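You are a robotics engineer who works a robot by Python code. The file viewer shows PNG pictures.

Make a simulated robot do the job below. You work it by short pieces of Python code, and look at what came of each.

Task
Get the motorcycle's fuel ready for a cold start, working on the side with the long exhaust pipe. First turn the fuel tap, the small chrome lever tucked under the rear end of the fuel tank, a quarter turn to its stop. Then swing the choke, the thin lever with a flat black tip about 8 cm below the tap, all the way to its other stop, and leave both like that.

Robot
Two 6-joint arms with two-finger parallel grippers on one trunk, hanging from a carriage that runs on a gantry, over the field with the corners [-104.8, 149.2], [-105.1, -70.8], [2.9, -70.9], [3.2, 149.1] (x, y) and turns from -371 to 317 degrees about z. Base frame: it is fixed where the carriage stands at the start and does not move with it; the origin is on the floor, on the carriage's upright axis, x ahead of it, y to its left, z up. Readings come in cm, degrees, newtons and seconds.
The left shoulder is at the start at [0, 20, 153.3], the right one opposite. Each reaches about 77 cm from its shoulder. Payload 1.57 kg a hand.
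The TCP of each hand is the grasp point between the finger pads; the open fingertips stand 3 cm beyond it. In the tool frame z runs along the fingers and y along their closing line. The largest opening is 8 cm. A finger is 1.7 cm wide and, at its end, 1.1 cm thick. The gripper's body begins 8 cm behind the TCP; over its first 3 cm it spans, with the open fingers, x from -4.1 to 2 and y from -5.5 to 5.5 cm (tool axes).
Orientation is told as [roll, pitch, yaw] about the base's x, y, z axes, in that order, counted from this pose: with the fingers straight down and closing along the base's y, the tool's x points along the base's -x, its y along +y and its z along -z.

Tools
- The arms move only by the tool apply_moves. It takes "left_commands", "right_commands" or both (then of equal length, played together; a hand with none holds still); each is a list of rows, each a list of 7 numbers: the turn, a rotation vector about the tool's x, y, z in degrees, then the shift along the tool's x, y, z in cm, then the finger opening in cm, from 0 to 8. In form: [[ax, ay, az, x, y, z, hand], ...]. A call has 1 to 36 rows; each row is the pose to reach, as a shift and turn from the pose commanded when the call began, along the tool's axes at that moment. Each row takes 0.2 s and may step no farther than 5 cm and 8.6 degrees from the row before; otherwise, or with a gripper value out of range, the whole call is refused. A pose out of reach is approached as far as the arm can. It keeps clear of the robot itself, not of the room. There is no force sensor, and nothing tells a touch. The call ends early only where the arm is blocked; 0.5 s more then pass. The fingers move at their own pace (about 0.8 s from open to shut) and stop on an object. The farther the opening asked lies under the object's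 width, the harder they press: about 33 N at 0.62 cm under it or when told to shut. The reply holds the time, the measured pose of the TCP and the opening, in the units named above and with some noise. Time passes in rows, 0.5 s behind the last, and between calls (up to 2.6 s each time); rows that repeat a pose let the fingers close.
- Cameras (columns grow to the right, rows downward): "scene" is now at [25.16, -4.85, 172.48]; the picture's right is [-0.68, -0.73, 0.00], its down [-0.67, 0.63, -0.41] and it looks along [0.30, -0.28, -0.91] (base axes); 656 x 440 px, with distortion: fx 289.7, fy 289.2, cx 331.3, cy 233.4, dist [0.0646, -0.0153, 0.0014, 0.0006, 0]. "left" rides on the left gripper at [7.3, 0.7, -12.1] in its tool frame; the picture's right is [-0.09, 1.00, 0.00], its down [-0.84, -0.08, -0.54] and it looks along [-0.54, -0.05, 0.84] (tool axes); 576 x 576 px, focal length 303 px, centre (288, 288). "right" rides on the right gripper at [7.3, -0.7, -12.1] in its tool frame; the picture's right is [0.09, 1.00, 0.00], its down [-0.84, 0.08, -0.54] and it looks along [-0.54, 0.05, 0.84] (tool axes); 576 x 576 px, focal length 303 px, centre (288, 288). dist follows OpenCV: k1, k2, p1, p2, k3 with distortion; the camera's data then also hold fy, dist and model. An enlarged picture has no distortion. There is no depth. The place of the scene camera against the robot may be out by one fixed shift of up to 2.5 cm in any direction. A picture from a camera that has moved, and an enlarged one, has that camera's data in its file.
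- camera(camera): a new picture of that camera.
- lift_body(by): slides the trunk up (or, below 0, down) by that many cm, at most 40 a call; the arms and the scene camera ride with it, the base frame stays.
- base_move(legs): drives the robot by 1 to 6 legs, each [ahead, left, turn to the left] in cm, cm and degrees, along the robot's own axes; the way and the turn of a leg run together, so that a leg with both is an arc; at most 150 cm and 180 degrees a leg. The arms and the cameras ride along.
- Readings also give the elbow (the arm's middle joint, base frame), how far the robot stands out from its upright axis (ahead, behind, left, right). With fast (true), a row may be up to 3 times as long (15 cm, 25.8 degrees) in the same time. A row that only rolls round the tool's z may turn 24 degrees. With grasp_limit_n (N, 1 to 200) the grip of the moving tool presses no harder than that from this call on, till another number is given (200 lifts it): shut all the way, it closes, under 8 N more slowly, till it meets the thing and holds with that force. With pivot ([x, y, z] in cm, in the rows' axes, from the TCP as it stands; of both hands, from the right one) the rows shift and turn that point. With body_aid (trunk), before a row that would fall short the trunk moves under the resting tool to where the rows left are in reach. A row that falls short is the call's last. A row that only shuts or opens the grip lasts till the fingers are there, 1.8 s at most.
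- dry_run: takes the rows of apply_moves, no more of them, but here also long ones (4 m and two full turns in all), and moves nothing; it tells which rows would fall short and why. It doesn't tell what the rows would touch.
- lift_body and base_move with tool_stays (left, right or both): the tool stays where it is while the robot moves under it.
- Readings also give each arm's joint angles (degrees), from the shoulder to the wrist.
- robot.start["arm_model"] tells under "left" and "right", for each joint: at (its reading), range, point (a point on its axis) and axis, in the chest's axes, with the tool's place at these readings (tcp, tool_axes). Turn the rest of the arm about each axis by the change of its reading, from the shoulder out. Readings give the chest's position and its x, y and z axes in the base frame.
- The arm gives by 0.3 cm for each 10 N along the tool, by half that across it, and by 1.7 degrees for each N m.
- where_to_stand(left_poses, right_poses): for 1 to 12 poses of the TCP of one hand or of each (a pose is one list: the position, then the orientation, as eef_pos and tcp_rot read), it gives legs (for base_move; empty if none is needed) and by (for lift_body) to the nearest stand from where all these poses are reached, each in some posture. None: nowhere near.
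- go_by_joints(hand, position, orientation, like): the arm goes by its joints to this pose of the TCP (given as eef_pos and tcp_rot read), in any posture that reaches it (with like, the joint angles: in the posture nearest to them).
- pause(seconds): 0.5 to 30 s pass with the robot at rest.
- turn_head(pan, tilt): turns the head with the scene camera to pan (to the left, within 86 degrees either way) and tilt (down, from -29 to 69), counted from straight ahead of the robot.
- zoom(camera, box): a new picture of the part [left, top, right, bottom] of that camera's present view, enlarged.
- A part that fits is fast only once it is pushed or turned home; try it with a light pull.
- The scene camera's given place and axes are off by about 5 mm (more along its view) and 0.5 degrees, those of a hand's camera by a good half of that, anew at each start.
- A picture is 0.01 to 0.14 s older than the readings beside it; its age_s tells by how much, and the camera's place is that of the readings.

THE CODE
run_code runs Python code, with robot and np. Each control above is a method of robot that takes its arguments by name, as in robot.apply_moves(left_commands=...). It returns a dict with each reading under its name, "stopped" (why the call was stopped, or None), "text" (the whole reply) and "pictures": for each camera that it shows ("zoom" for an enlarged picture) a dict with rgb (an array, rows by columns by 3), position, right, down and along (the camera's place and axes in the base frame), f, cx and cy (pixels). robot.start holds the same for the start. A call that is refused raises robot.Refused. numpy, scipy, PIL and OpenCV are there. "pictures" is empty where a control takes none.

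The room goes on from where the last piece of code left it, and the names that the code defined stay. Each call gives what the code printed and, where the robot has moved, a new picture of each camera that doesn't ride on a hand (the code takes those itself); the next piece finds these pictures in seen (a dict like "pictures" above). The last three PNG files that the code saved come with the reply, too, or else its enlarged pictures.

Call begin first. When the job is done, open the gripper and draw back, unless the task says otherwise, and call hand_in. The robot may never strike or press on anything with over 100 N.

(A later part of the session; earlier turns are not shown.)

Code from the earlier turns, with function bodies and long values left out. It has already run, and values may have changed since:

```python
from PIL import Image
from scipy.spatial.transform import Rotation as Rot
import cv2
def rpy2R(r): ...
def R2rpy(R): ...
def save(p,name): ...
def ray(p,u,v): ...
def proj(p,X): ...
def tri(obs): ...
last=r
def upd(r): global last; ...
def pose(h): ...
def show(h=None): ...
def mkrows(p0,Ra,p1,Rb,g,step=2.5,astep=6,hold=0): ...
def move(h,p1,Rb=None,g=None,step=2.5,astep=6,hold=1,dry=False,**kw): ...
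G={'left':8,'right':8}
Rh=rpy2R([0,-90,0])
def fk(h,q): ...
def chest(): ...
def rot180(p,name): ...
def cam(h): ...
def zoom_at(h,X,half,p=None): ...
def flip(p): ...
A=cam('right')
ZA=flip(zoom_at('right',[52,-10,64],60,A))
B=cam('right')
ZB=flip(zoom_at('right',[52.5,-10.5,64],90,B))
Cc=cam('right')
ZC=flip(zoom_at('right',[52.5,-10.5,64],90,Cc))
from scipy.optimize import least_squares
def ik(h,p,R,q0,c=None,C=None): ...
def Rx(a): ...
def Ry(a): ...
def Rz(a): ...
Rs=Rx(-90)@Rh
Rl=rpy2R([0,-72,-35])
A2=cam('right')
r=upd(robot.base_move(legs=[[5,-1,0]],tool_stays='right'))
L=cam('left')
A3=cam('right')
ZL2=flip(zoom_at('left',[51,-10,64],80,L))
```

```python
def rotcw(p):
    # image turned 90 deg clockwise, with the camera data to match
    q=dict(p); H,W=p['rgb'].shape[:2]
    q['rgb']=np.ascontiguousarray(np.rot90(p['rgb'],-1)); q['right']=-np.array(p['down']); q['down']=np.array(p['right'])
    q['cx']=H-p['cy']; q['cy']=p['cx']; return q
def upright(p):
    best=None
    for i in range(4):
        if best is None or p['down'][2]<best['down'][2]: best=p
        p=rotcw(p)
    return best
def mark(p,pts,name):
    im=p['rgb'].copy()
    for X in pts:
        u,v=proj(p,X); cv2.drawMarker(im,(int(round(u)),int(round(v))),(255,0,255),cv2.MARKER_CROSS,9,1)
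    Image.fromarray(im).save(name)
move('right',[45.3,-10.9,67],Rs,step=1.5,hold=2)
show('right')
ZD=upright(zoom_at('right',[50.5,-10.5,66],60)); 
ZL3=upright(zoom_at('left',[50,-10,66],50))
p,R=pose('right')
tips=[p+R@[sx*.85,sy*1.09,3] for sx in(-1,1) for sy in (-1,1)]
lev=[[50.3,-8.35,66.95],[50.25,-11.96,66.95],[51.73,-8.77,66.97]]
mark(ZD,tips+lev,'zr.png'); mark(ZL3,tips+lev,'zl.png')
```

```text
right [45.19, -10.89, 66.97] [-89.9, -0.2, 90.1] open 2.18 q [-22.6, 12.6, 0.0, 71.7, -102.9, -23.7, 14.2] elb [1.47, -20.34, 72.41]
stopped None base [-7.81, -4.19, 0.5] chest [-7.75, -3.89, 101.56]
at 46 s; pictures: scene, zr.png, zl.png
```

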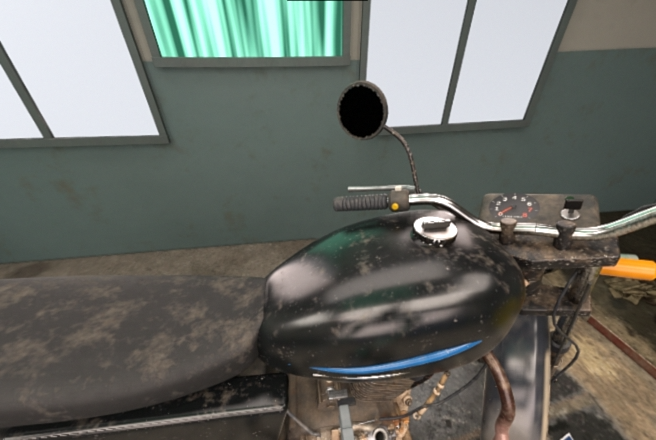

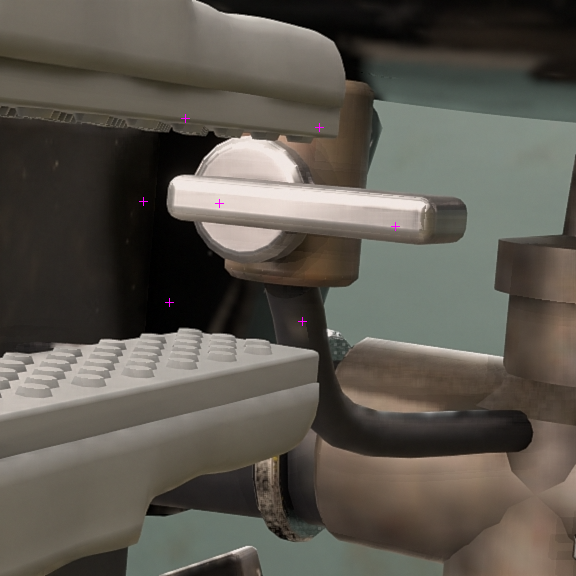

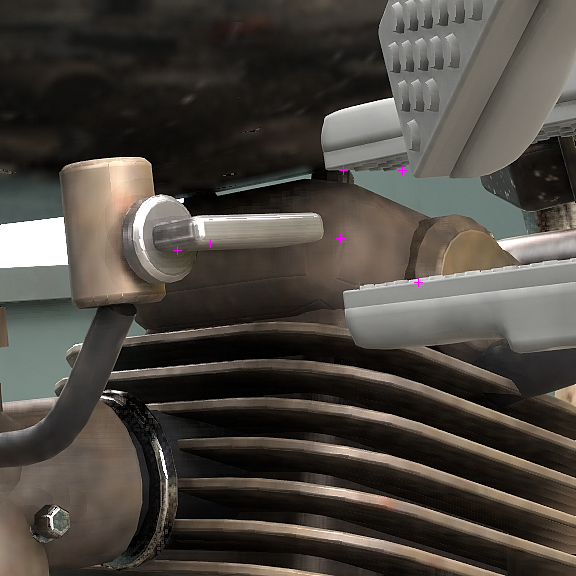

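```python
ZE=upright(zoom_at('right',[56,-11,60],60)); save(ZE,'ze.png')
ZL4=upright(zoom_at('left',[56,-11,60],50)); save(ZL4,'zl4.png')
```

```text
at 46 s; pictures: ze.png, zl4.png
```

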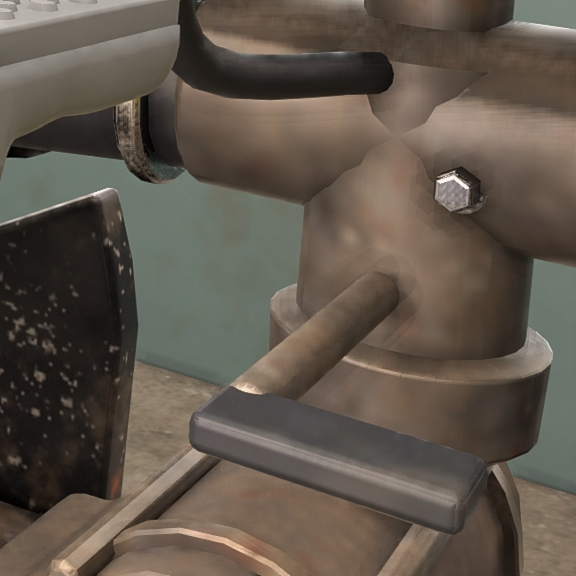

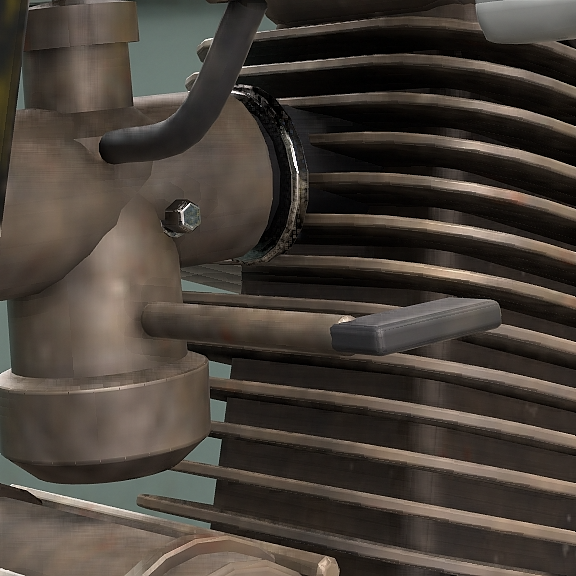

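```python
def toolaxes_from_cam(p,h):
    # tool axes from the camera's optical axis and the known mount; use original (unrotated) picture
    s=1 if h=='right' else -1
    M=np.array([[0.0915*s,0.9958,0],[-0.8372,0.0769*s,-0.5415],[-0.5392,0.0497*s,0.8408]])
    B=np.array([p['right'],p['down'],p['along']])
    return B.T@M   # columns: tool axes in base
Rt={'ZA':toolaxes_from_cam(A,'right'),'ZB':toolaxes_from_cam(B,'right'),'ZC':toolaxes_from_cam(Cc,'right'),'ZD':pose('right')[1],'ZE':pose('right')[1]}
VV={'ZA':ZA,'ZB':ZB,'ZC':ZC,'ZD':ZD,'ZE':ZE}
OB={'tapFL':{'ZA':(227,148),'ZB':(218,153),'ZC':(189,153),'ZD':(169,196)},
'tapFR':{'ZA':(385,158),'ZB':(374,165),'ZC':(332,165),'ZD':(429,221)},
'disc':{'ZA':(248,155),'ZB':(226,155),'ZC':(234,158),'ZD':(251,199)},
'chFL':{'ZA':(289,545),'ZB':(287,535),'ZC':(237,522),'ZE':(191,432)},
'chFR':{'ZA':(458,561),'ZB':(450,553),'ZC':(388,535),'ZE':(457,516)},
'rod':{'ZA':(305,522),'ZB':(242,447),'ZC':(370,455),'ZE':(383,287)},
'screw':{'ZA':(356,441),'ZB':(284,373),'ZC':(419,383),'ZE':(453,192)}}
def corr(p,R,e):
    q=dict(p); dR=R@Rot.from_rotvec(e[3:],degrees=True).as_matrix()@R.T
    q['position']=np.array(p['position'])+R@e[:3]
    for k in('right','down','along'): q[k]=dR@np.array(p[k])
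    return q
names=list(OB)
pD,RD=pose('right')
def res(x):
    e=x[:6]; out=list(e[:3]/0.3)+list(e[3:]/0.3)
    for i,n in enumerate(names):
        X=x[6+3*i:9+3*i]
        for v,uv in OB[n].items():
            o,d=ray(corr(VV[v],Rt[v],e),*uv); w=X-o; out+=list((w-d*(w@d))/0.07)
    # middle of the finger gap
    o,d=ray(corr(ZD,RD,e),330,246); w=RD.T@(o+d*((pD+RD@[0,0,3]-o)@d)-pD); out.append(w[1]/0.05)
    return out
x0=np.r_[np.zeros(6),np.concatenate([tri([(VV[v],*uv) for v,uv in OB[n].items()])[0] for n in names])]
s=least_squares(res,x0); eR=s.x[:6]; print(eR,np.sqrt(np.mean(s.fun**2)))
P={n:s.x[6+3*i:9+3*i] for i,n in enumerate(names)}
for n in P: print(n,P[n])
```

```text
[-0.11 -0.23  0.14 -0.07 -0.42 -0.1 ] 0.3625209485974448
tapFL [50.42 -8.52 67.19]
tapFR [ 50.33 -12.14  67.23]
disc [51.9  -8.95 67.26]
chFL [ 52.53 -10.68  59.03]
chFR [ 52.49 -14.35  59.08]
rod [ 60.7  -11.02  59.09]
screw [ 60.42 -12.23  61.26]
at 46 s; pictures: none, as the robot has not moved
```

```python
move('right',[46.5,-11.0,67.22],Rs,step=1,hold=1)
move('right',[48.55,-11.0,67.22],Rs,step=0.7,hold=2)
show('right')
def look(X,hr=60,hl=50,tag=''):
    a=upright(zoom_at('right',X,hr)); b=upright(zoom_at('left',X,hl))
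    Image.fromarray(np.hstack([a['rgb'],b['rgb']])).save('look%s.png'%tag); return a,b
a,b=look([51,-10,66.5])
```

```text
right [48.47, -11.09, 67.2] [-89.8, -0.1, 90.1] open 2.18 q [-20.3, 18.8, 0.0, 63.0, -110.2, -22.2, 21.8] elb [4.54, -19.49, 73.65]
stopped None base [-7.81, -4.19, 0.5] chest [-7.74, -3.89, 101.56]
at 48 s; pictures: scene, look.png
```

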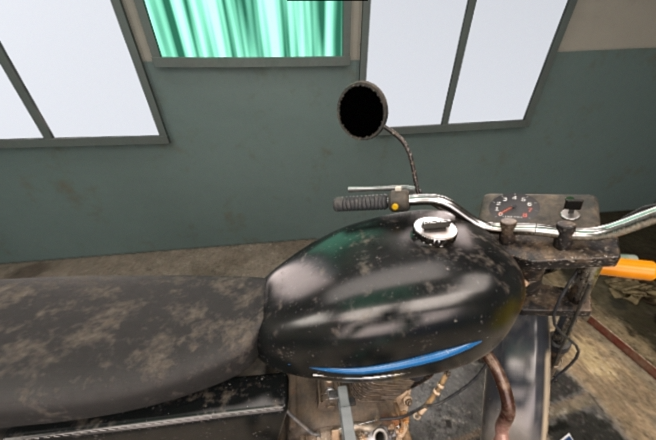

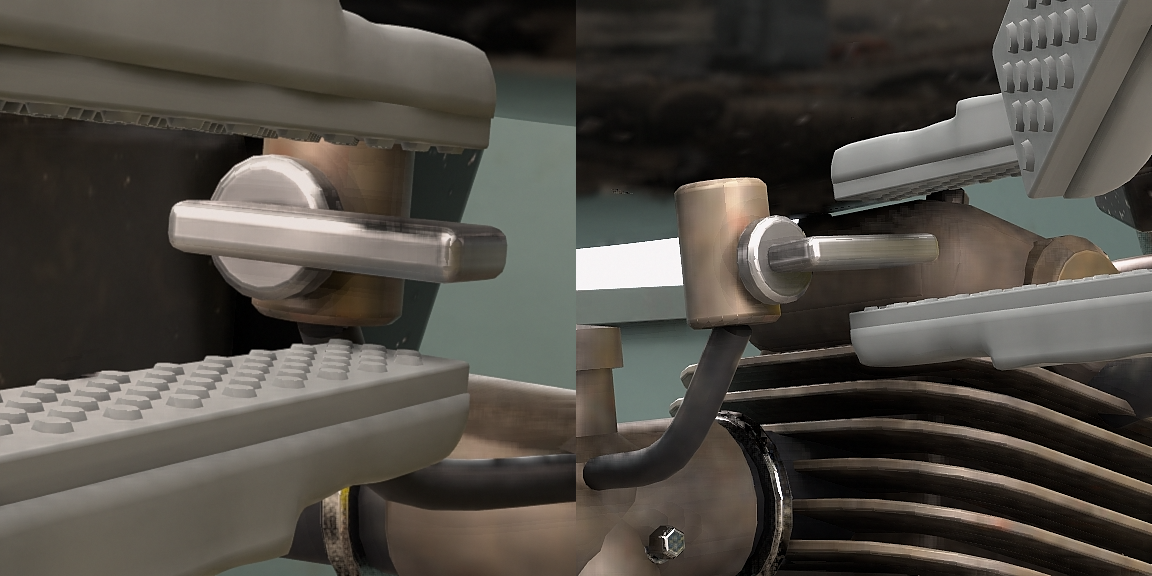

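```python
move('right',[48.6,-11.0,67.22],Rs,step=1,hold=0)
r=upd(robot.apply_moves(right_commands=[[0,0,0,0,0,0,0]]*6,grasp_limit_n=12)); G['right']=0
show('right')
look([51,-10,66.5],tag='0')
AX=np.array([48.6,-8.95,67.23]); P0=np.array([48.6,-11.0,67.22])
def arc(AX,P0,R0_,a0,a1,da=3,g=0,hold=2,**kw):
    p,Ra=pose('right'); n=max(1,int(np.ceil(abs(a1-a0)/da))); rows=[]
    for a in np.linspace(a0,a1,n+1)[1:]:
        pt=AX+Rx(a)@(P0-AX); Rb=Rx(a)@R0_
        rows.append([*Rot.from_matrix(Rc.T@Rb).as_rotvec(degrees=True),*(Rc.T@(pt-pc)),g])
    rows+=[rows[-1]]*hold
    return rows,pt,Rb
def doarc(AX,P0,R0_,a0,a1,**kw):
    global pc,Rc
    rows,pt,Rb=arc(AX,P0,R0_,a0,a1,**kw)
    r=upd(robot.apply_moves(right_commands=[[float(x) for x in q] for q in rows]))
    pc,Rc=pt,Rb
    p,R=pose('right')
    print('angle',a1,'pos err',p-pt,'rot err',Rot.from_matrix(R@Rb.T).as_rotvec(degrees=True),'open',r['right_opening'],r['stopped'])
pc,Rc=P0.copy(),Rs.copy()
doarc(AX,P0,Rs,0,12)
a,b=look([51,-10,66.5],tag='1')
```

```text
right [48.63, -10.95, 67.27] [-90.2, 0.2, 90.1] open 0.58 q [-20.4, 19.3, 0.0, 62.1, -111.6, -22.5, 23.1] elb [4.89, -19.34, 74.06]
stopped None base [-7.81, -4.19, 0.5] chest [-7.74, -3.89, 101.56]
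angle 12 pos err [-0.11  0.06  0.02] rot err [-0.4  -0.29 -0.06] open 0.59 None
at 53 s; pictures: scene, look0.png, look1.png
```

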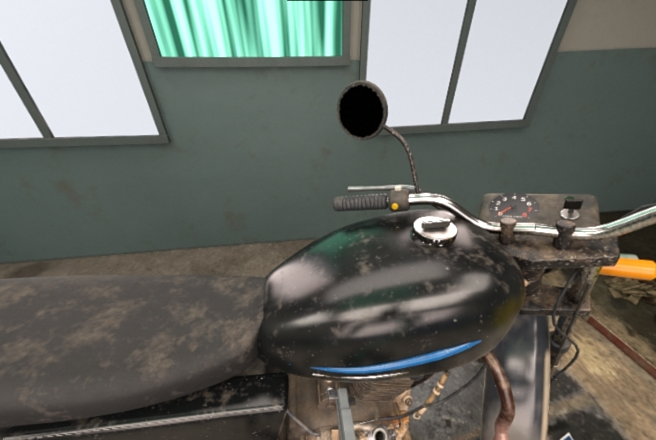

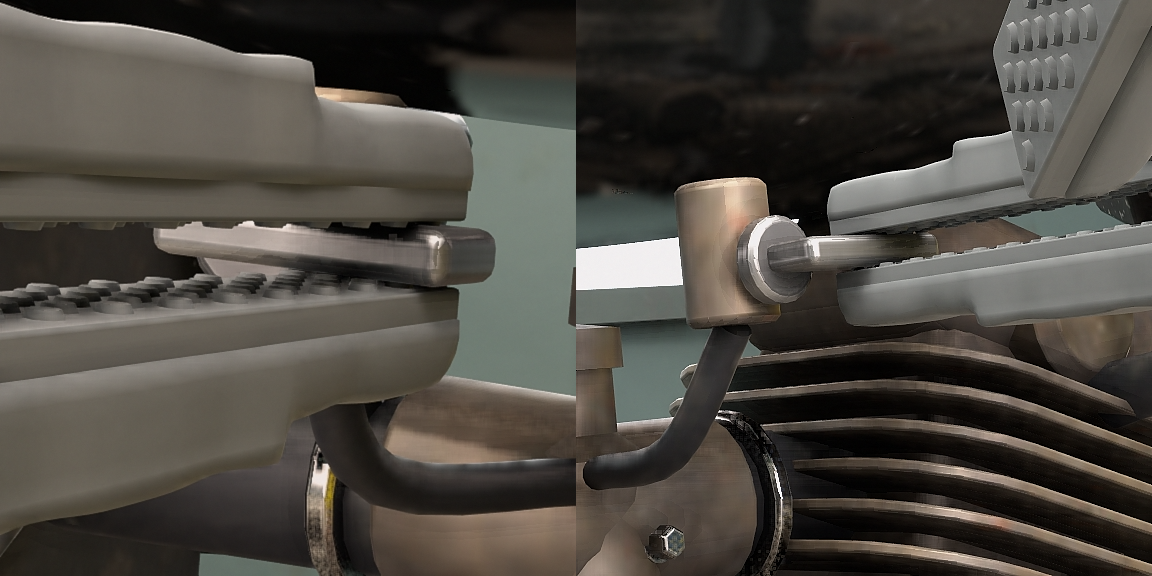

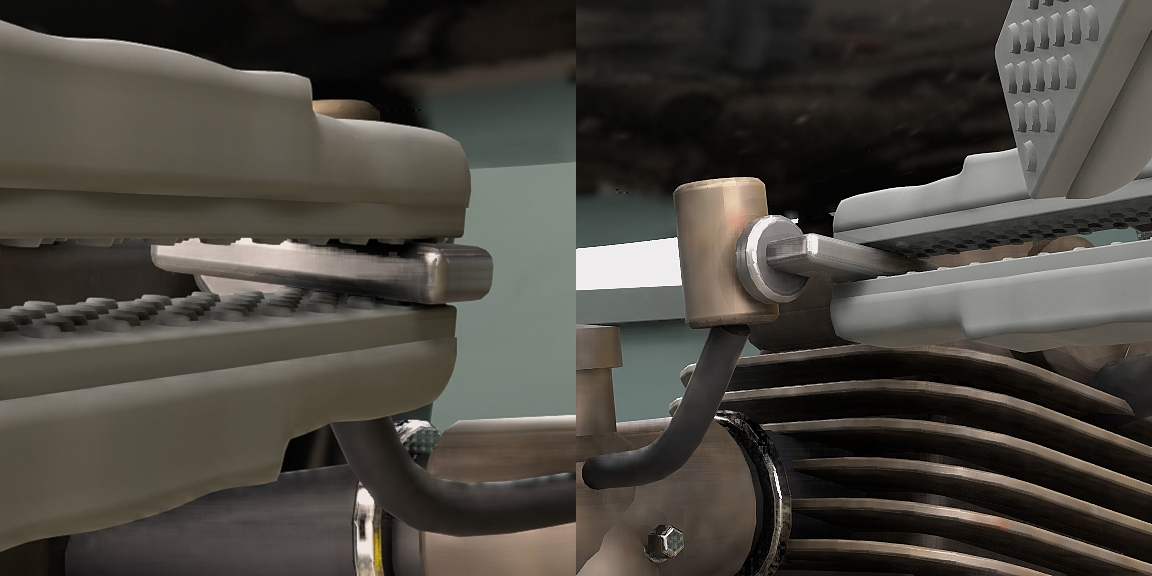

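```python
doarc(AX,P0,Rs,12,45,da=4)
a,b=look([51,-9.5,66],tag='0')
doarc(AX,P0,Rs,45,80,da=4)
a,b=look([51,-9.5,66],tag='1')
show('right')
save(upright(cam('left')),'l.png')
```

```text
angle 45 pos err [ 0.03  0.   -0.06] rot err [-0.3  -0.28 -0.08] open 0.58 None
angle 80 pos err [ 0.07  0.05 -0.06] rot err [-0.19 -0.39 -0.17] open 0.58 None
right [48.67, -9.25, 65.15] [-92.2, -79.8, 92.0] open 0.58 q [-23.1, 23.5, 0.0, 49.7, -124.0, -29.0, 117.3] elb [6.31, -17.87, 75.43]
stopped None base [-7.81, -4.19, 0.5] chest [-7.81, -3.99, 101.4]
at 57 s; pictures: scene, look0.png, look1.png, l.png
```

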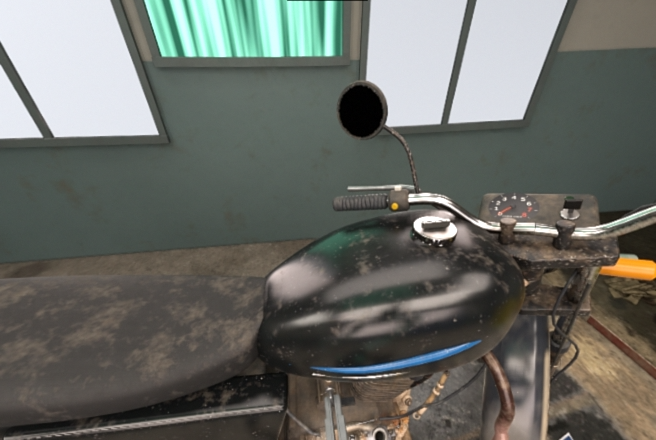

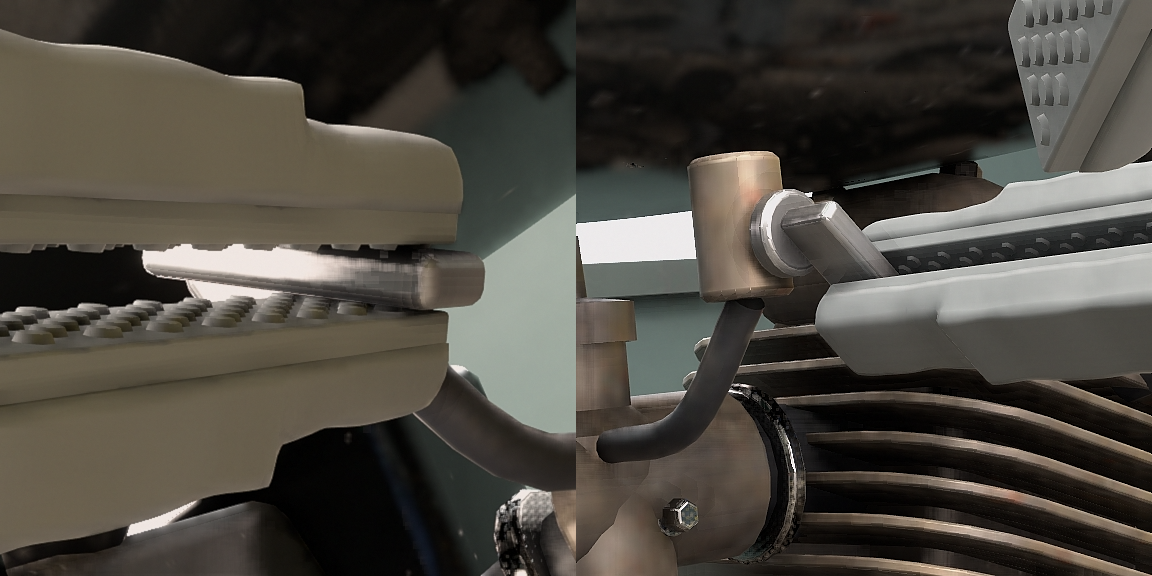

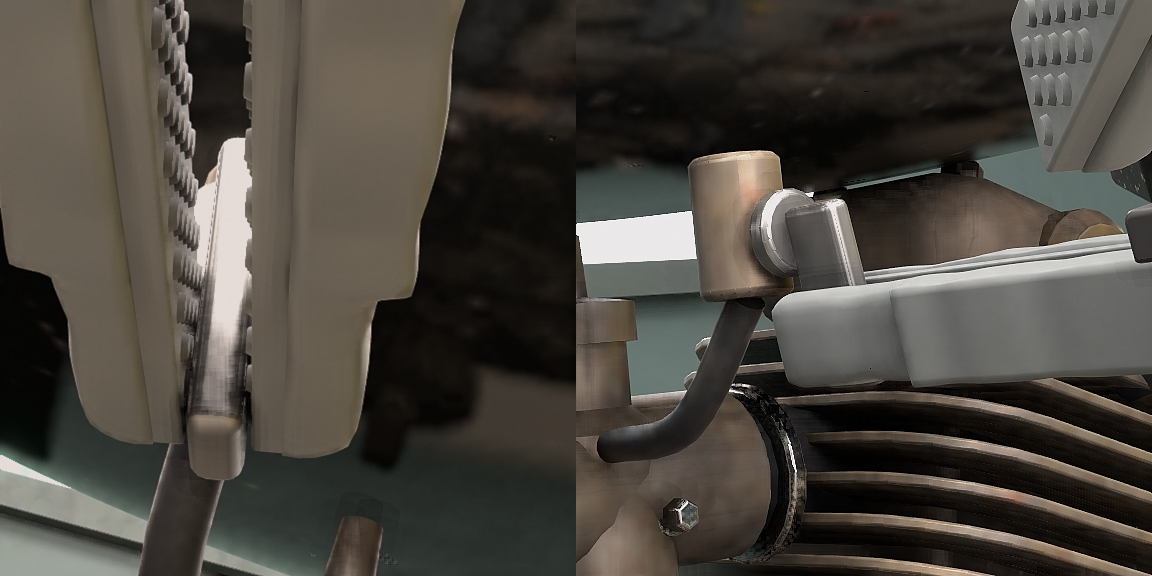

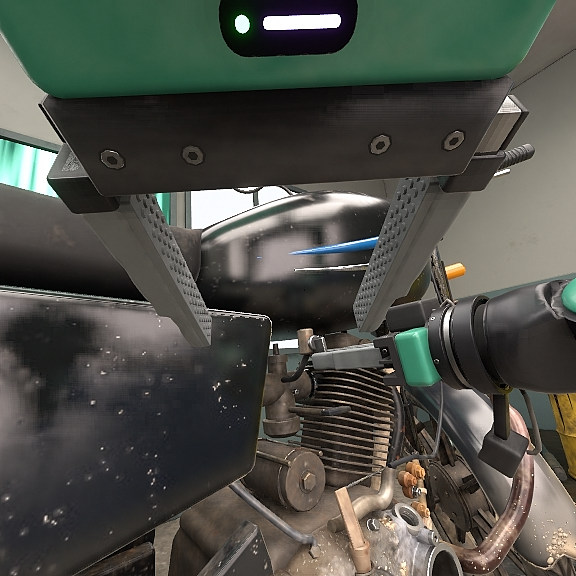

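```python
prev=80; ims=[]
for ang in (87,90,93,96):
    doarc(AX,P0,Rs,prev,ang,da=2); prev=ang
    a=upright(robot.zoom(camera='right',box=[240,180,340,280])['pictures']['zoom'])
    b=upright(robot.zoom(camera='left',box=[576-345,576-375,576-295,576-325])['pictures']['zoom'])
    ims.append(np.vstack([cv2.resize(a['rgb'],(384,384)),cv2.resize(b['rgb'],(384,384))]))
    if last['right_opening']>0.66: break
    upd(robot.camera(camera='right'))
Image.fromarray(np.hstack(ims)).save('seq.png')
```

```text
angle 87 pos err [-0.05  0.04  0.03] rot err [-0.29 -0.31 -0.09] open 0.58 None
angle 90 pos err [ 0.14 -0.04 -0.07] rot err [-0.36 -0.35 -0.2 ] open 0.58 None
angle 93 pos err [ 0.15 -0.13 -0.07] rot err [-0.52 -0.3  -0.21] open 0.67 None
at 61 s; pictures: scene, seq.png
```

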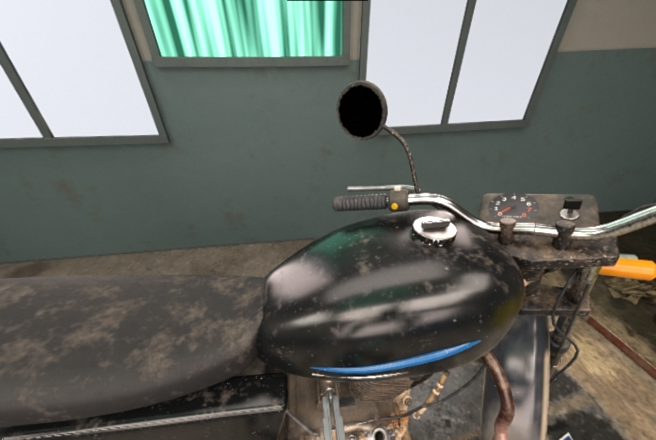

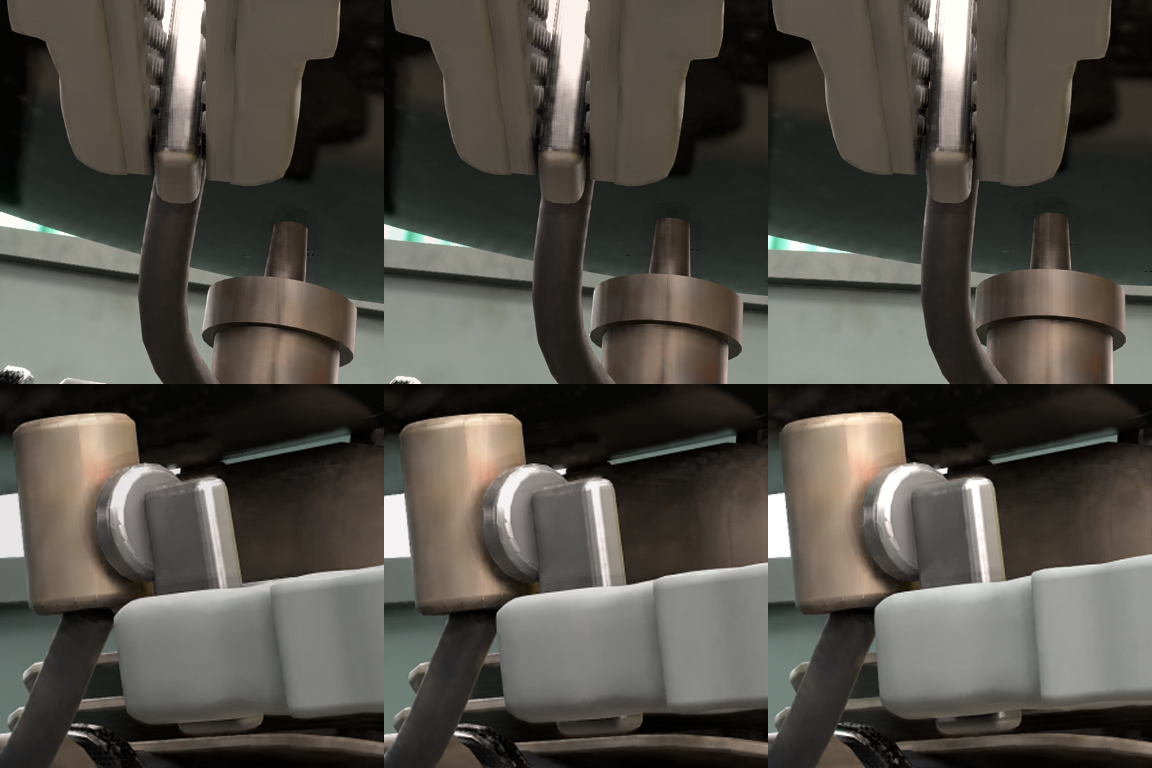

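```python
r=upd(robot.apply_moves(right_commands=[[0,0,0,0,0,0,2.2]]*5)); G['right']=2.2
show('right')
p,R=pose('right')
move('right',p+[-3.5,0,0],R,step=1,hold=1)
move('right',[42,-9,65],Rh,step=1.5,hold=2)
show('right')
a,b=look([51,-9.5,65],hr=70)
ZT=a; ZTL=b
```

```text
right [48.66, -8.72, 65.1] [96.7, -87.2, -96.8] open 2.16 q [-23.8, 24.3, 0.0, 48.1, -124.2, -29.9, 130.7] elb [6.65, -17.67, 75.21]
stopped None base [-7.81, -4.19, 0.5] chest [-7.68, -3.85, 101.53]
right [42.17, -8.92, 65.13] [36.6, -89.7, -36.6] open 2.16 q [-28.3, 9.2, 0.0, 72.0, -105.1, -30.1, 107.5] elb [-0.47, -19.93, 72.18]
stopped None base [-7.81, -4.19, 0.5] chest [-7.67, -3.84, 101.53]
at 65 s; pictures: scene, look.png
```

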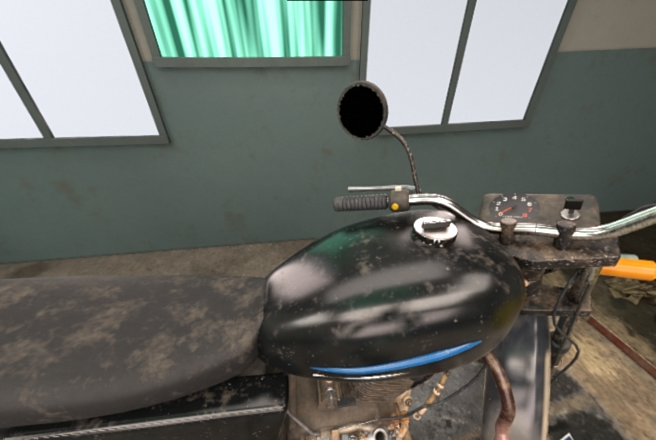

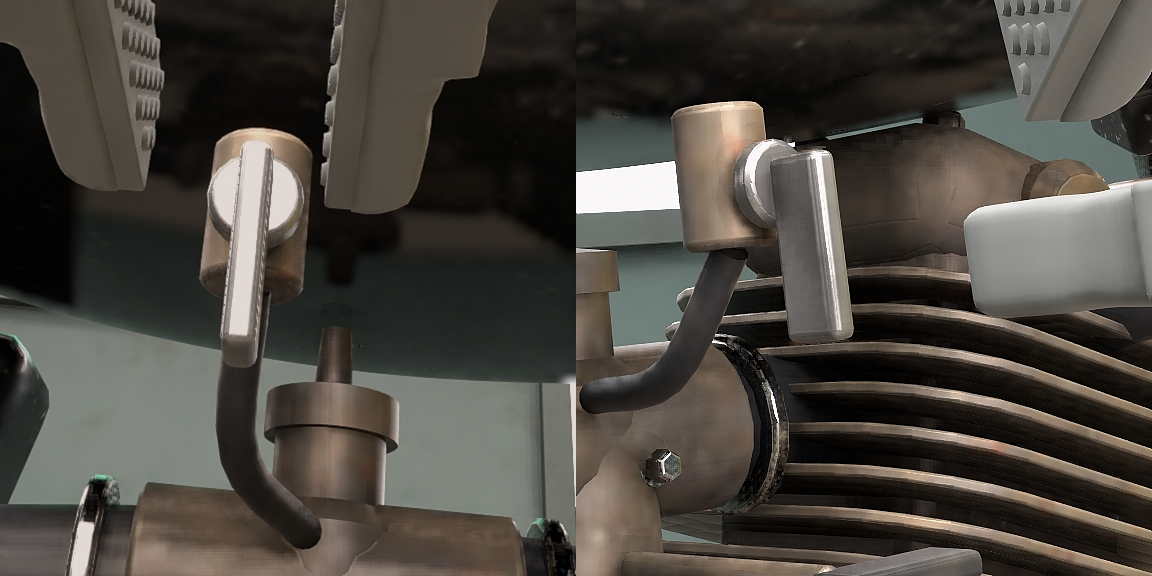

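```python
def onx(p,u,v,x):
    o,d=ray(p,u,v); return o+d*((x-o[0])/d[0])
Rn=pose('right')[1]; q=corr(ZT,Rn,eR)
t0=onx(q,257,145,50.38); t1=onx(q,239,335,50.38); print(t0,t1,'tap angle',np.degrees(np.arctan2(-(t1-t0)[2],-(t1-t0)[1])))
move('right',[42,-13.2,64],Rs,step=1.5,astep=8,hold=1)
move('right',[43,-13.2,59.06],Rs,step=1.5,hold=2)
show('right')
A4=upright(cam('right')); save(A4,'r.png'); L4=upright(cam('left')); save(L4,'l.png')
```

```text
[50.38 -8.94 67.58] [50.38 -8.96 64.15] tap angle 89.70394521297733
right [42.92, -13.16, 59.2] [-90.4, 0.1, 90.0] open 2.16 q [-20.5, 13.9, 0.0, 48.7, -140.3, -34.3, 55.5] elb [2.49, -20.23, 72.82]
stopped None base [-7.81, -4.19, 0.5] chest [-7.68, -3.84, 101.53]
at 69 s; pictures: scene, r.png, l.png
```

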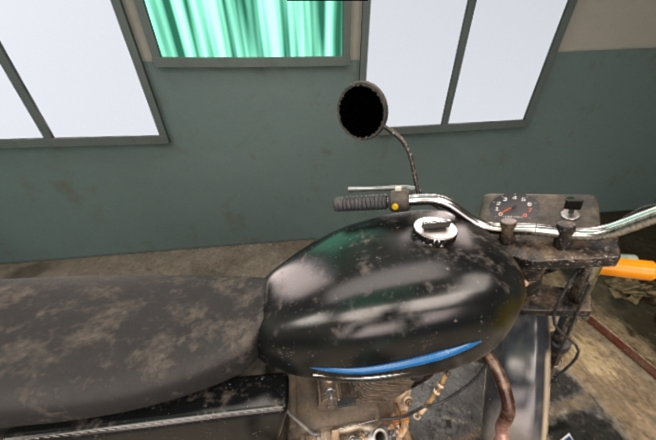

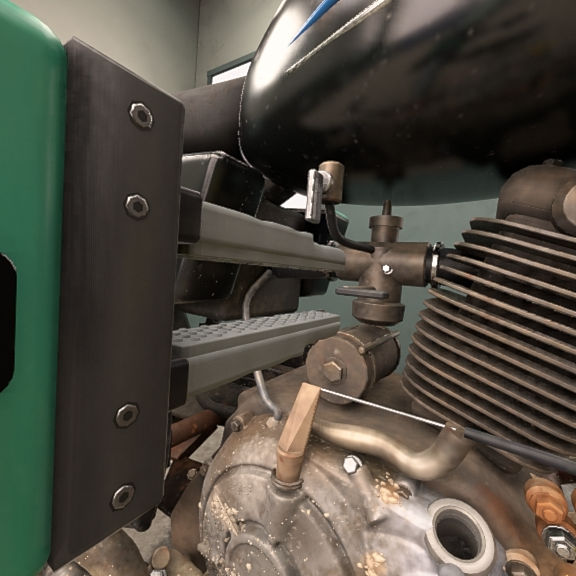

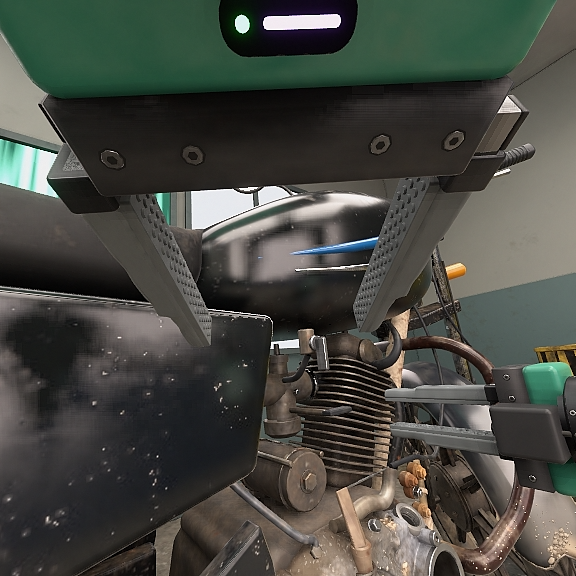

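```python
print('clutch arm top',tri([(A4,311,385),(L4,341,489)]))
print('clutch arm base',tri([(A4,288,470),(L4,362,552)]))
print('filler',tri([(A4,461,533),(L4,407,514)]))
print('bolt',tri([(A4,352,464),(L4,375,524)]))
print('starter nut',tri([(A4,333,371),(L4,310,481)]))
print('choke FR',tri([(A4,384,294),(L4,350,409)]))
Pc=np.array([50.7,-13.2,59.06]); AXc=np.array([50.7,-11.02,59.07])
for a in (0,-30,-60,-90,30,60,90):
    pt=AXc+Rx(a)@(Pc-AXc)
    print(a,pt,ik('right',pt,Rx(a)@Rs,last['right_joint angles']), 'cam',pt+Rx(a)@Rs@[7.3,-.7,-12.1])
```

```text
clutch arm top (array([51.95, -9.66, 51.66]), [0.19, 0.19])
clutch arm base (array([49.72, -9.64, 46.38]), [0.62, 0.62])
filler (array([ 52.07, -20.53,  45.69]), [0.43, 0.43])
bolt (array([ 51.44, -13.68,  47.24]), [0.25, 0.25])
starter nut (array([56.74, -9.37, 51.56]), [0.14, 0.14])
choke FR (array([ 53.51, -14.21,  59.1 ]), [0.03, 0.03])
0 [ 50.7  -13.2   59.06] (array([ -15.78,   35.39,    0.  ,   14.39, -155.44,  -41.03,   71.5 ]), np.float64(1.9679201967288529)) cam [ 38.6  -20.5   59.76]
-30 [ 50.7  -12.91  60.15] (array([ -16.28,   36.05,    0.  ,   14.39, -154.5 ,  -41.21,   40.62]), np.float64(1.3097256284953698)) cam [ 38.6  -18.88  64.41]
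-60 [ 50.7  -12.12  60.95] (array([ -17.48,   36.7 ,    0.  ,   14.39, -152.54,  -41.38,    8.98]), np.float64(0.936824303368028)) cam [ 38.6  -15.16  67.62]
-90 [ 50.7  -11.03  61.25] (array([ -19.03,   37.18,    0.  ,   14.39, -150.15,  -41.52,  -22.95]), np.float64(0.957153033442017)) cam [ 38.6  -10.33  68.55]
30 [ 50.7  -12.9   57.97] (array([ -16.11,   34.89,    0.  ,   14.39, -155.11,  -40.88,  101.4 ]), np.float64(2.7271670683158273)) cam [ 38.6  -19.57  54.93]
60 [ 50.7  -12.1   57.18] (array([ -17.17,   34.69,    0.  ,   14.39, -153.66,  -40.8 ,  130.41]), np.float64(3.384160453744238)) cam [ 38.6  -16.36  51.21]
90 [ 50.7  -11.01  56.89] (array([ -18.65,   34.84,    0.  ,   14.39, -151.53,  -40.83,  158.83]), np.float64(3.7702803879147138)) cam [ 38.6  -11.71  49.59]
at 69 s; pictures: none, as the robot has not moved
```

```python
cc=np.array([-1.5,-5,100.6])
for a in (0,-90,60,90):
    pt=AXc+Rx(a)@(Pc-AXc)
    print(a,ik('right',pt,Rx(a)@Rs,last['right_joint angles'],cc,np.eye(3)))
print(ik('right',[43,-13.2,59],Rs,last['right_joint angles'],cc,np.eye(3)))
Rl2=rpy2R([0,-72,-33]); pl2=[35,6.5,61]
print(ik('left',pl2,Rl2,last['left_joint angles'],cc,np.eye(3)))
print(ik('left',pl2,Rl2,last['left_joint angles']))
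print(move('left',pl2,Rl2,dry=True))
```

```text
0 (array([ -21.63,   18.17,    0.  ,   44.39, -139.31,  -34.41,   54.65]), np.float64(3.576985352460932e-13))
-90 (array([ -25.15,   16.74,    0.  ,   52.93, -126.53,  -31.92,  -48.89]), np.float64(4.458819388219279e-14))
60 (array([ -23.43,   27.92,    0.  ,   20.06, -147.09,  -47.03,  126.2 ]), np.float64(3.135846103191008e-14))
90 (array([ -25.11,   30.67,    0.  ,   14.39, -146.4 ,  -49.76,  156.94]), np.float64(0.3665408282676183))
(array([ -28.16,    1.47,    0.  ,   67.93, -123.34,  -34.38,   38.56]), np.float64(3.555981795110442e-13))
(array([  9.78, -15.33,   0.  , 107.25,  62.78, -46.58, -69.15]), np.float64(6.608937362593824e-14))
(array([  4.17,  -3.56,   0.  ,  94.05,  61.51, -41.41, -67.53]), np.float64(3.959286782806062e-14))
every row is in reach
at 69 s; pictures: scene
```

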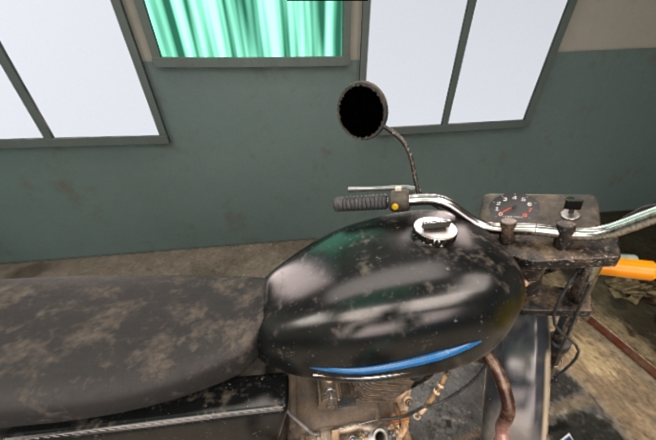

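```python
move('left',pl2,Rl2)
r=upd(robot.base_move(legs=[[7.2,-0.8,0]],tool_stays='both')); print(r['text'][-60:])
r=upd(robot.lift_body(by=-0.8,tool_stays='both'))
show()
move('right',[47.3,-13.2,59.06],Rs,step=1.2,hold=2)
show('right')
a,b=look([53,-12.5,59],hr=70,hl=60)
p,R=pose('right'); q=corr(a,R,eR); print([proj(q,P[n]) for n in('chFL','chFR','rod')])
save(upright(cam('left')),'l.png')
```

```text
.0001], [0.0004, -0.0001, 1.0]]
head pan, tilt: [-8.0, 35.0]
left [34.85, 6.58, 61.03] [0.0, -72.1, -33.0] open 8.03 q [8.7, -17.4, 0.0, 108.7, 63.1, -45.8, -69.6] elb [-6.55, 14.36, 71.09]
right [42.97, -13.18, 59.2] [-90.2, -0.1, 89.9] open 2.16 q [-28.4, -1.4, 0.0, 71.5, -121.6, -34.8, 36.9] elb [1.92, -23.34, 70.21]
stopped None base [-0.21, -4.67, 0.6] chest [-0.37, -4.6, 100.71]
right [47.16, -13.27, 58.99] [-90.2, 0.1, 89.9] open 2.16 q [-24.1, 6.9, 0.0, 60.8, -129.8, -33.0, 44.8] elb [5.99, -21.49, 71.07]
stopped None base [-0.21, -4.67, 0.6] chest [-0.38, -4.61, 100.72]
[array([181.9 , 289.17]), array([404.42, 309.19]), array([383.75, 289.82])]
at 74 s; pictures: scene, look.png, l.png
```

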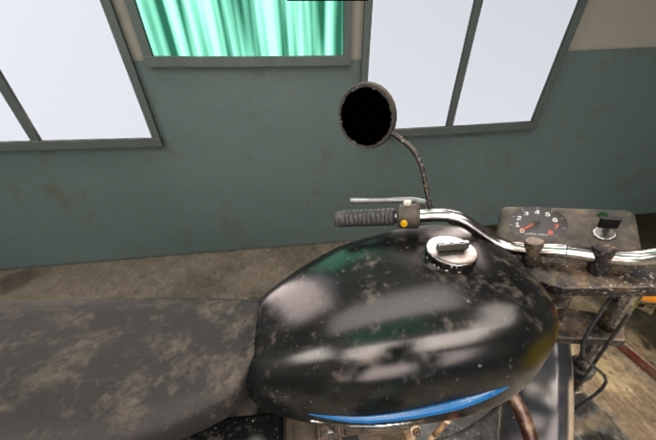

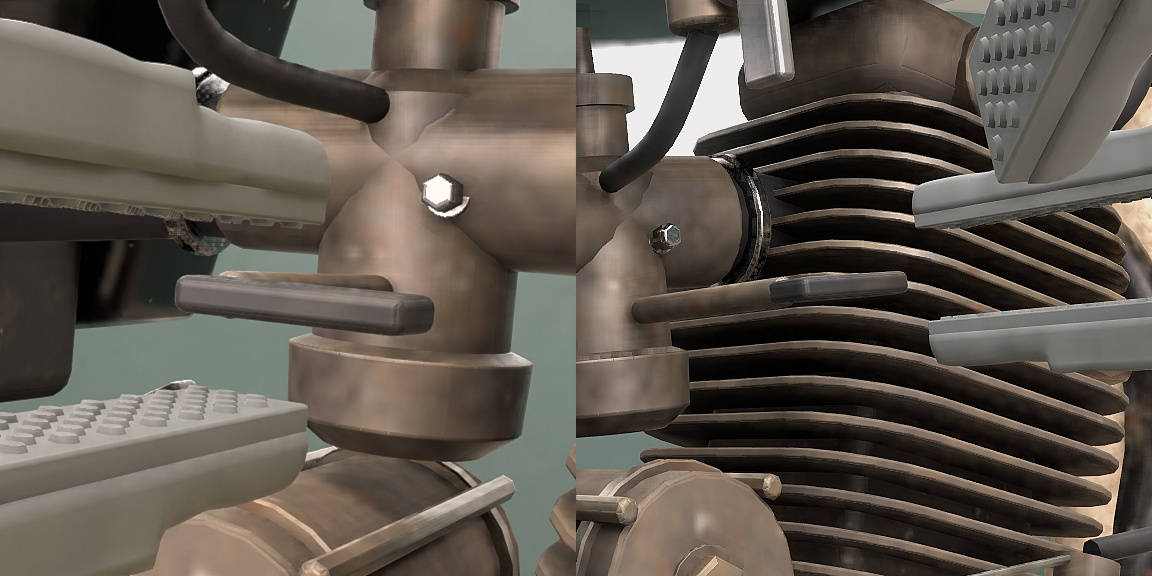

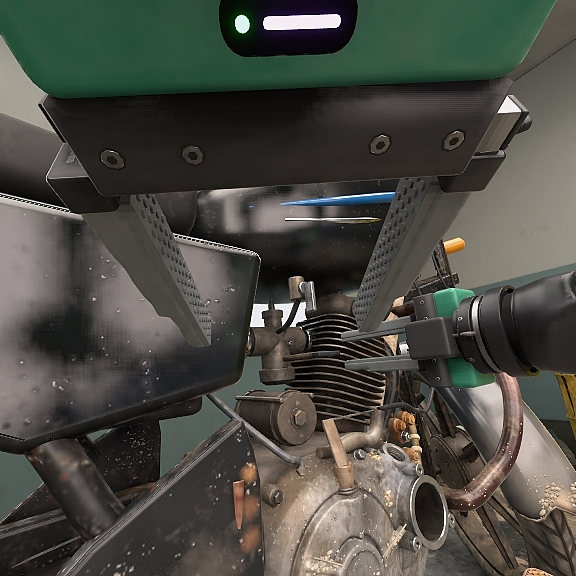

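```python
Pc=np.array([50.65,-13.15,59.04]); AXc=np.array([50.65,-11.0,59.05])
move('right',[49.5,-13.15,59.04],Rs,step=0.8,hold=1)
move('right',Pc,Rs,step=0.6,hold=2)
show('right')
def two(boxr=[240,180,340,280],X=[54,-12,59],hl=45):
    a=upright(robot.zoom(camera='right',box=boxr)['pictures']['zoom']); b=upright(zoom_at('left',X,hl))
    return np.vstack([cv2.resize(a['rgb'],(432,432)),cv2.resize(b['rgb'],(432,432))])
ims=[two()]
r=upd(robot.apply_moves(right_commands=[[0,0,0,0,0,0,0]]*7,grasp_limit_n=10)); G['right']=0
show('right'); ims.append(two())
pc,Rc=Pc.copy(),Rs.copy()
doarc(AXc,Pc,Rs,0,-5,da=1.7)
ims.append(two())
Image.fromarray(np.hstack(ims)).save('seq.png')
```

```text
right [50.68, -13.26, 58.98] [-90.2, -0.1, 90.4] open 2.16 q [-21.2, 14.3, 0.0, 50.2, -137.7, -33.0, 52.8] elb [9.34, -20.58, 71.94]
stopped None base [-0.21, -4.67, 0.6] chest [-0.37, -4.6, 100.72]
right [50.54, -13.22, 59.11] [-89.9, 0.1, 90.3] open 0.58 q [-21.3, 14.3, 0.0, 50.3, -137.3, -32.8, 52.1] elb [9.34, -20.58, 71.94]
stopped None base [-0.21, -4.67, 0.6] chest [-0.38, -4.6, 100.72]
angle -5 pos err [-0.05  0.09  0.  ] rot err [-0.1   0.1   0.29] open 0.58 None
at 81 s; pictures: scene, seq.png
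```

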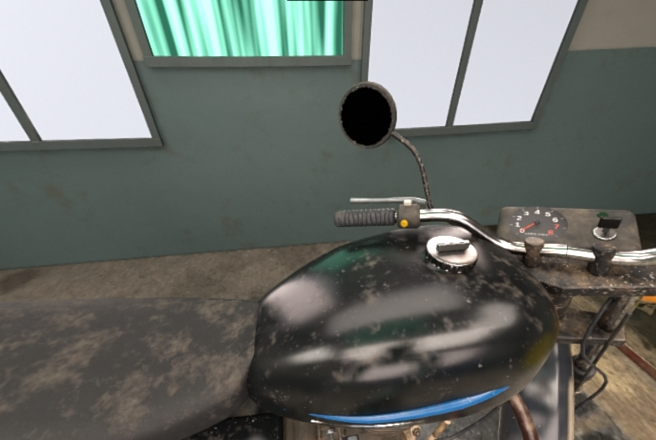

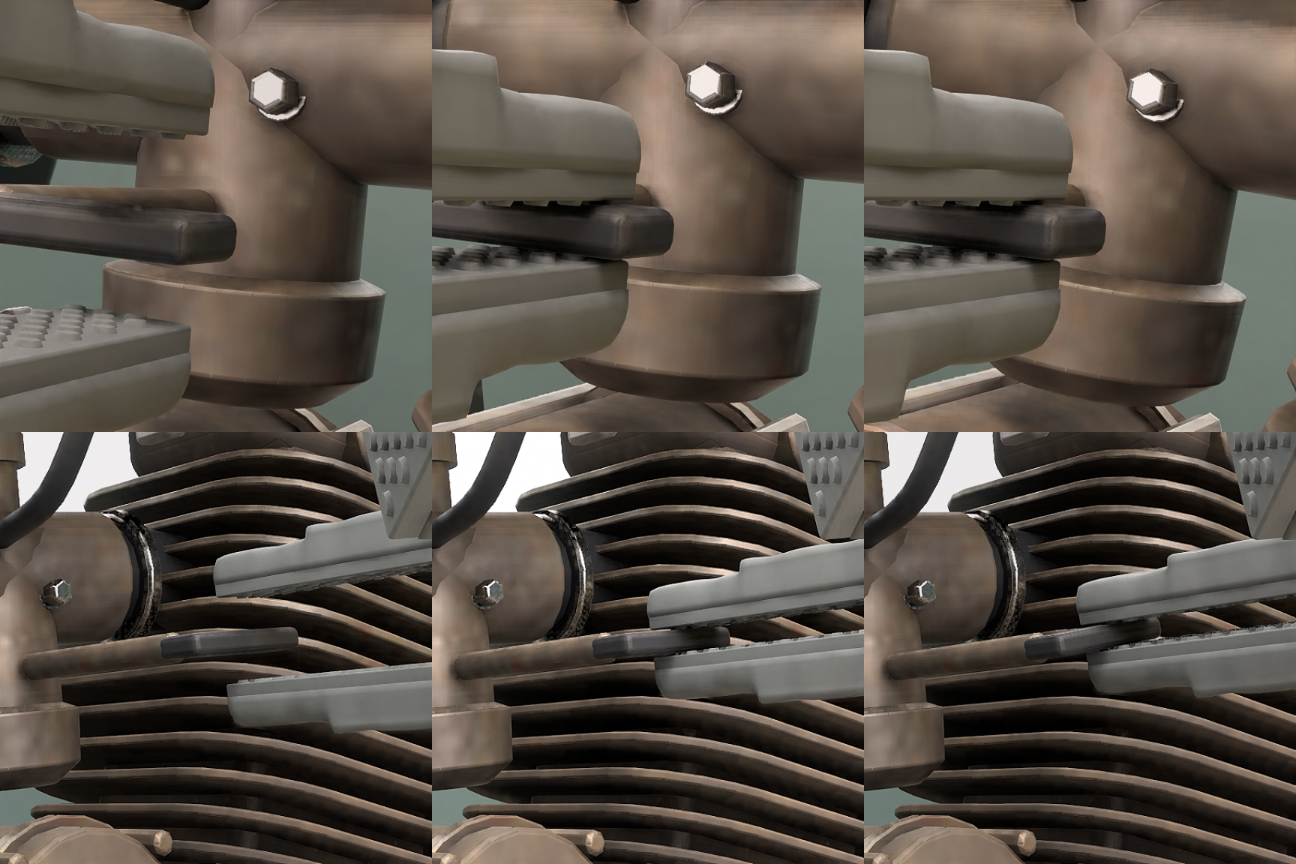

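```python
ang=-5; ims=[]
while ang>-45:
    doarc(AXc,Pc,Rs,ang,ang-3,da=3,hold=1); ang-=3
    if last['right_opening']>0.65: break
    if ang in(-17,-32): ims.append(two(X=[54,-12,60]))
ims.append(two(X=[54,-12,60]))
Image.fromarray(np.hstack(ims)).save('seq.png')
save(upright(cam('left')),'l.png')
show('right')
```

```text
angle -8 pos err [0.06 0.01 0.12] rot err [0.1  0.2  0.37] open 0.58 None
angle -11 pos err [-0.02  0.04 -0.02] rot err [-0.2   0.39  0.32] open 0.58 None
angle -14 pos err [-0.06 -0.09 -0.  ] rot err [-0.2   0.29  0.33] open 0.58 None
angle -17 pos err [-0.06 -0.06 -0.02] rot err [0.1  0.38 0.28] open 0.58 None
angle -20 pos err [-0.03 -0.03 -0.01] rot err [-0.    0.47  0.33] open 0.59 None
angle -23 pos err [ 0.01 -0.01 -0.04] rot err [0.1  0.28 0.48] open 0.58 None
angle -26 pos err [-0.14 -0.01  0.06] rot err [-0.2   0.27  0.37] open 0.58 None
angle -29 pos err [-0.21 -0.01  0.03] rot err [-0.1   0.35  0.41] open 0.58 None
angle -32 pos err [-0.17  0.01  0.06] rot err [-0.2   0.51  0.28] open 0.58 None
angle -35 pos err [ 0.04  0.01 -0.  ] rot err [0.1  0.25 0.33] open 0.58 None
angle -38 pos err [-0.15  0.01  0.  ] rot err [-0.1   0.31  0.45] open 0.58 None
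angle -41 pos err [-0.07 -0.07 -0.02] rot err [-0.2   0.3   0.24] open 0.58 None
angle -44 pos err [-0.03 -0.06  0.16] rot err [0.1  0.36 0.25] open 0.58 None
angle -47 pos err [-0.05 -0.01  0.02] rot err [-0.    0.41  0.36] open 0.58 None
right [50.6, -12.48, 60.64] [-89.4, 47.0, 90.8] open 0.58 q [-22.4, 12.2, 0.0, 58.3, -128.1, -29.2, -4.9] elb [8.48, -20.84, 71.97]
stopped None base [-0.2, -4.67, 0.6] chest [-0.4, -4.6, 100.68]
at 92 s; pictures: scene, seq.png, l.png
```

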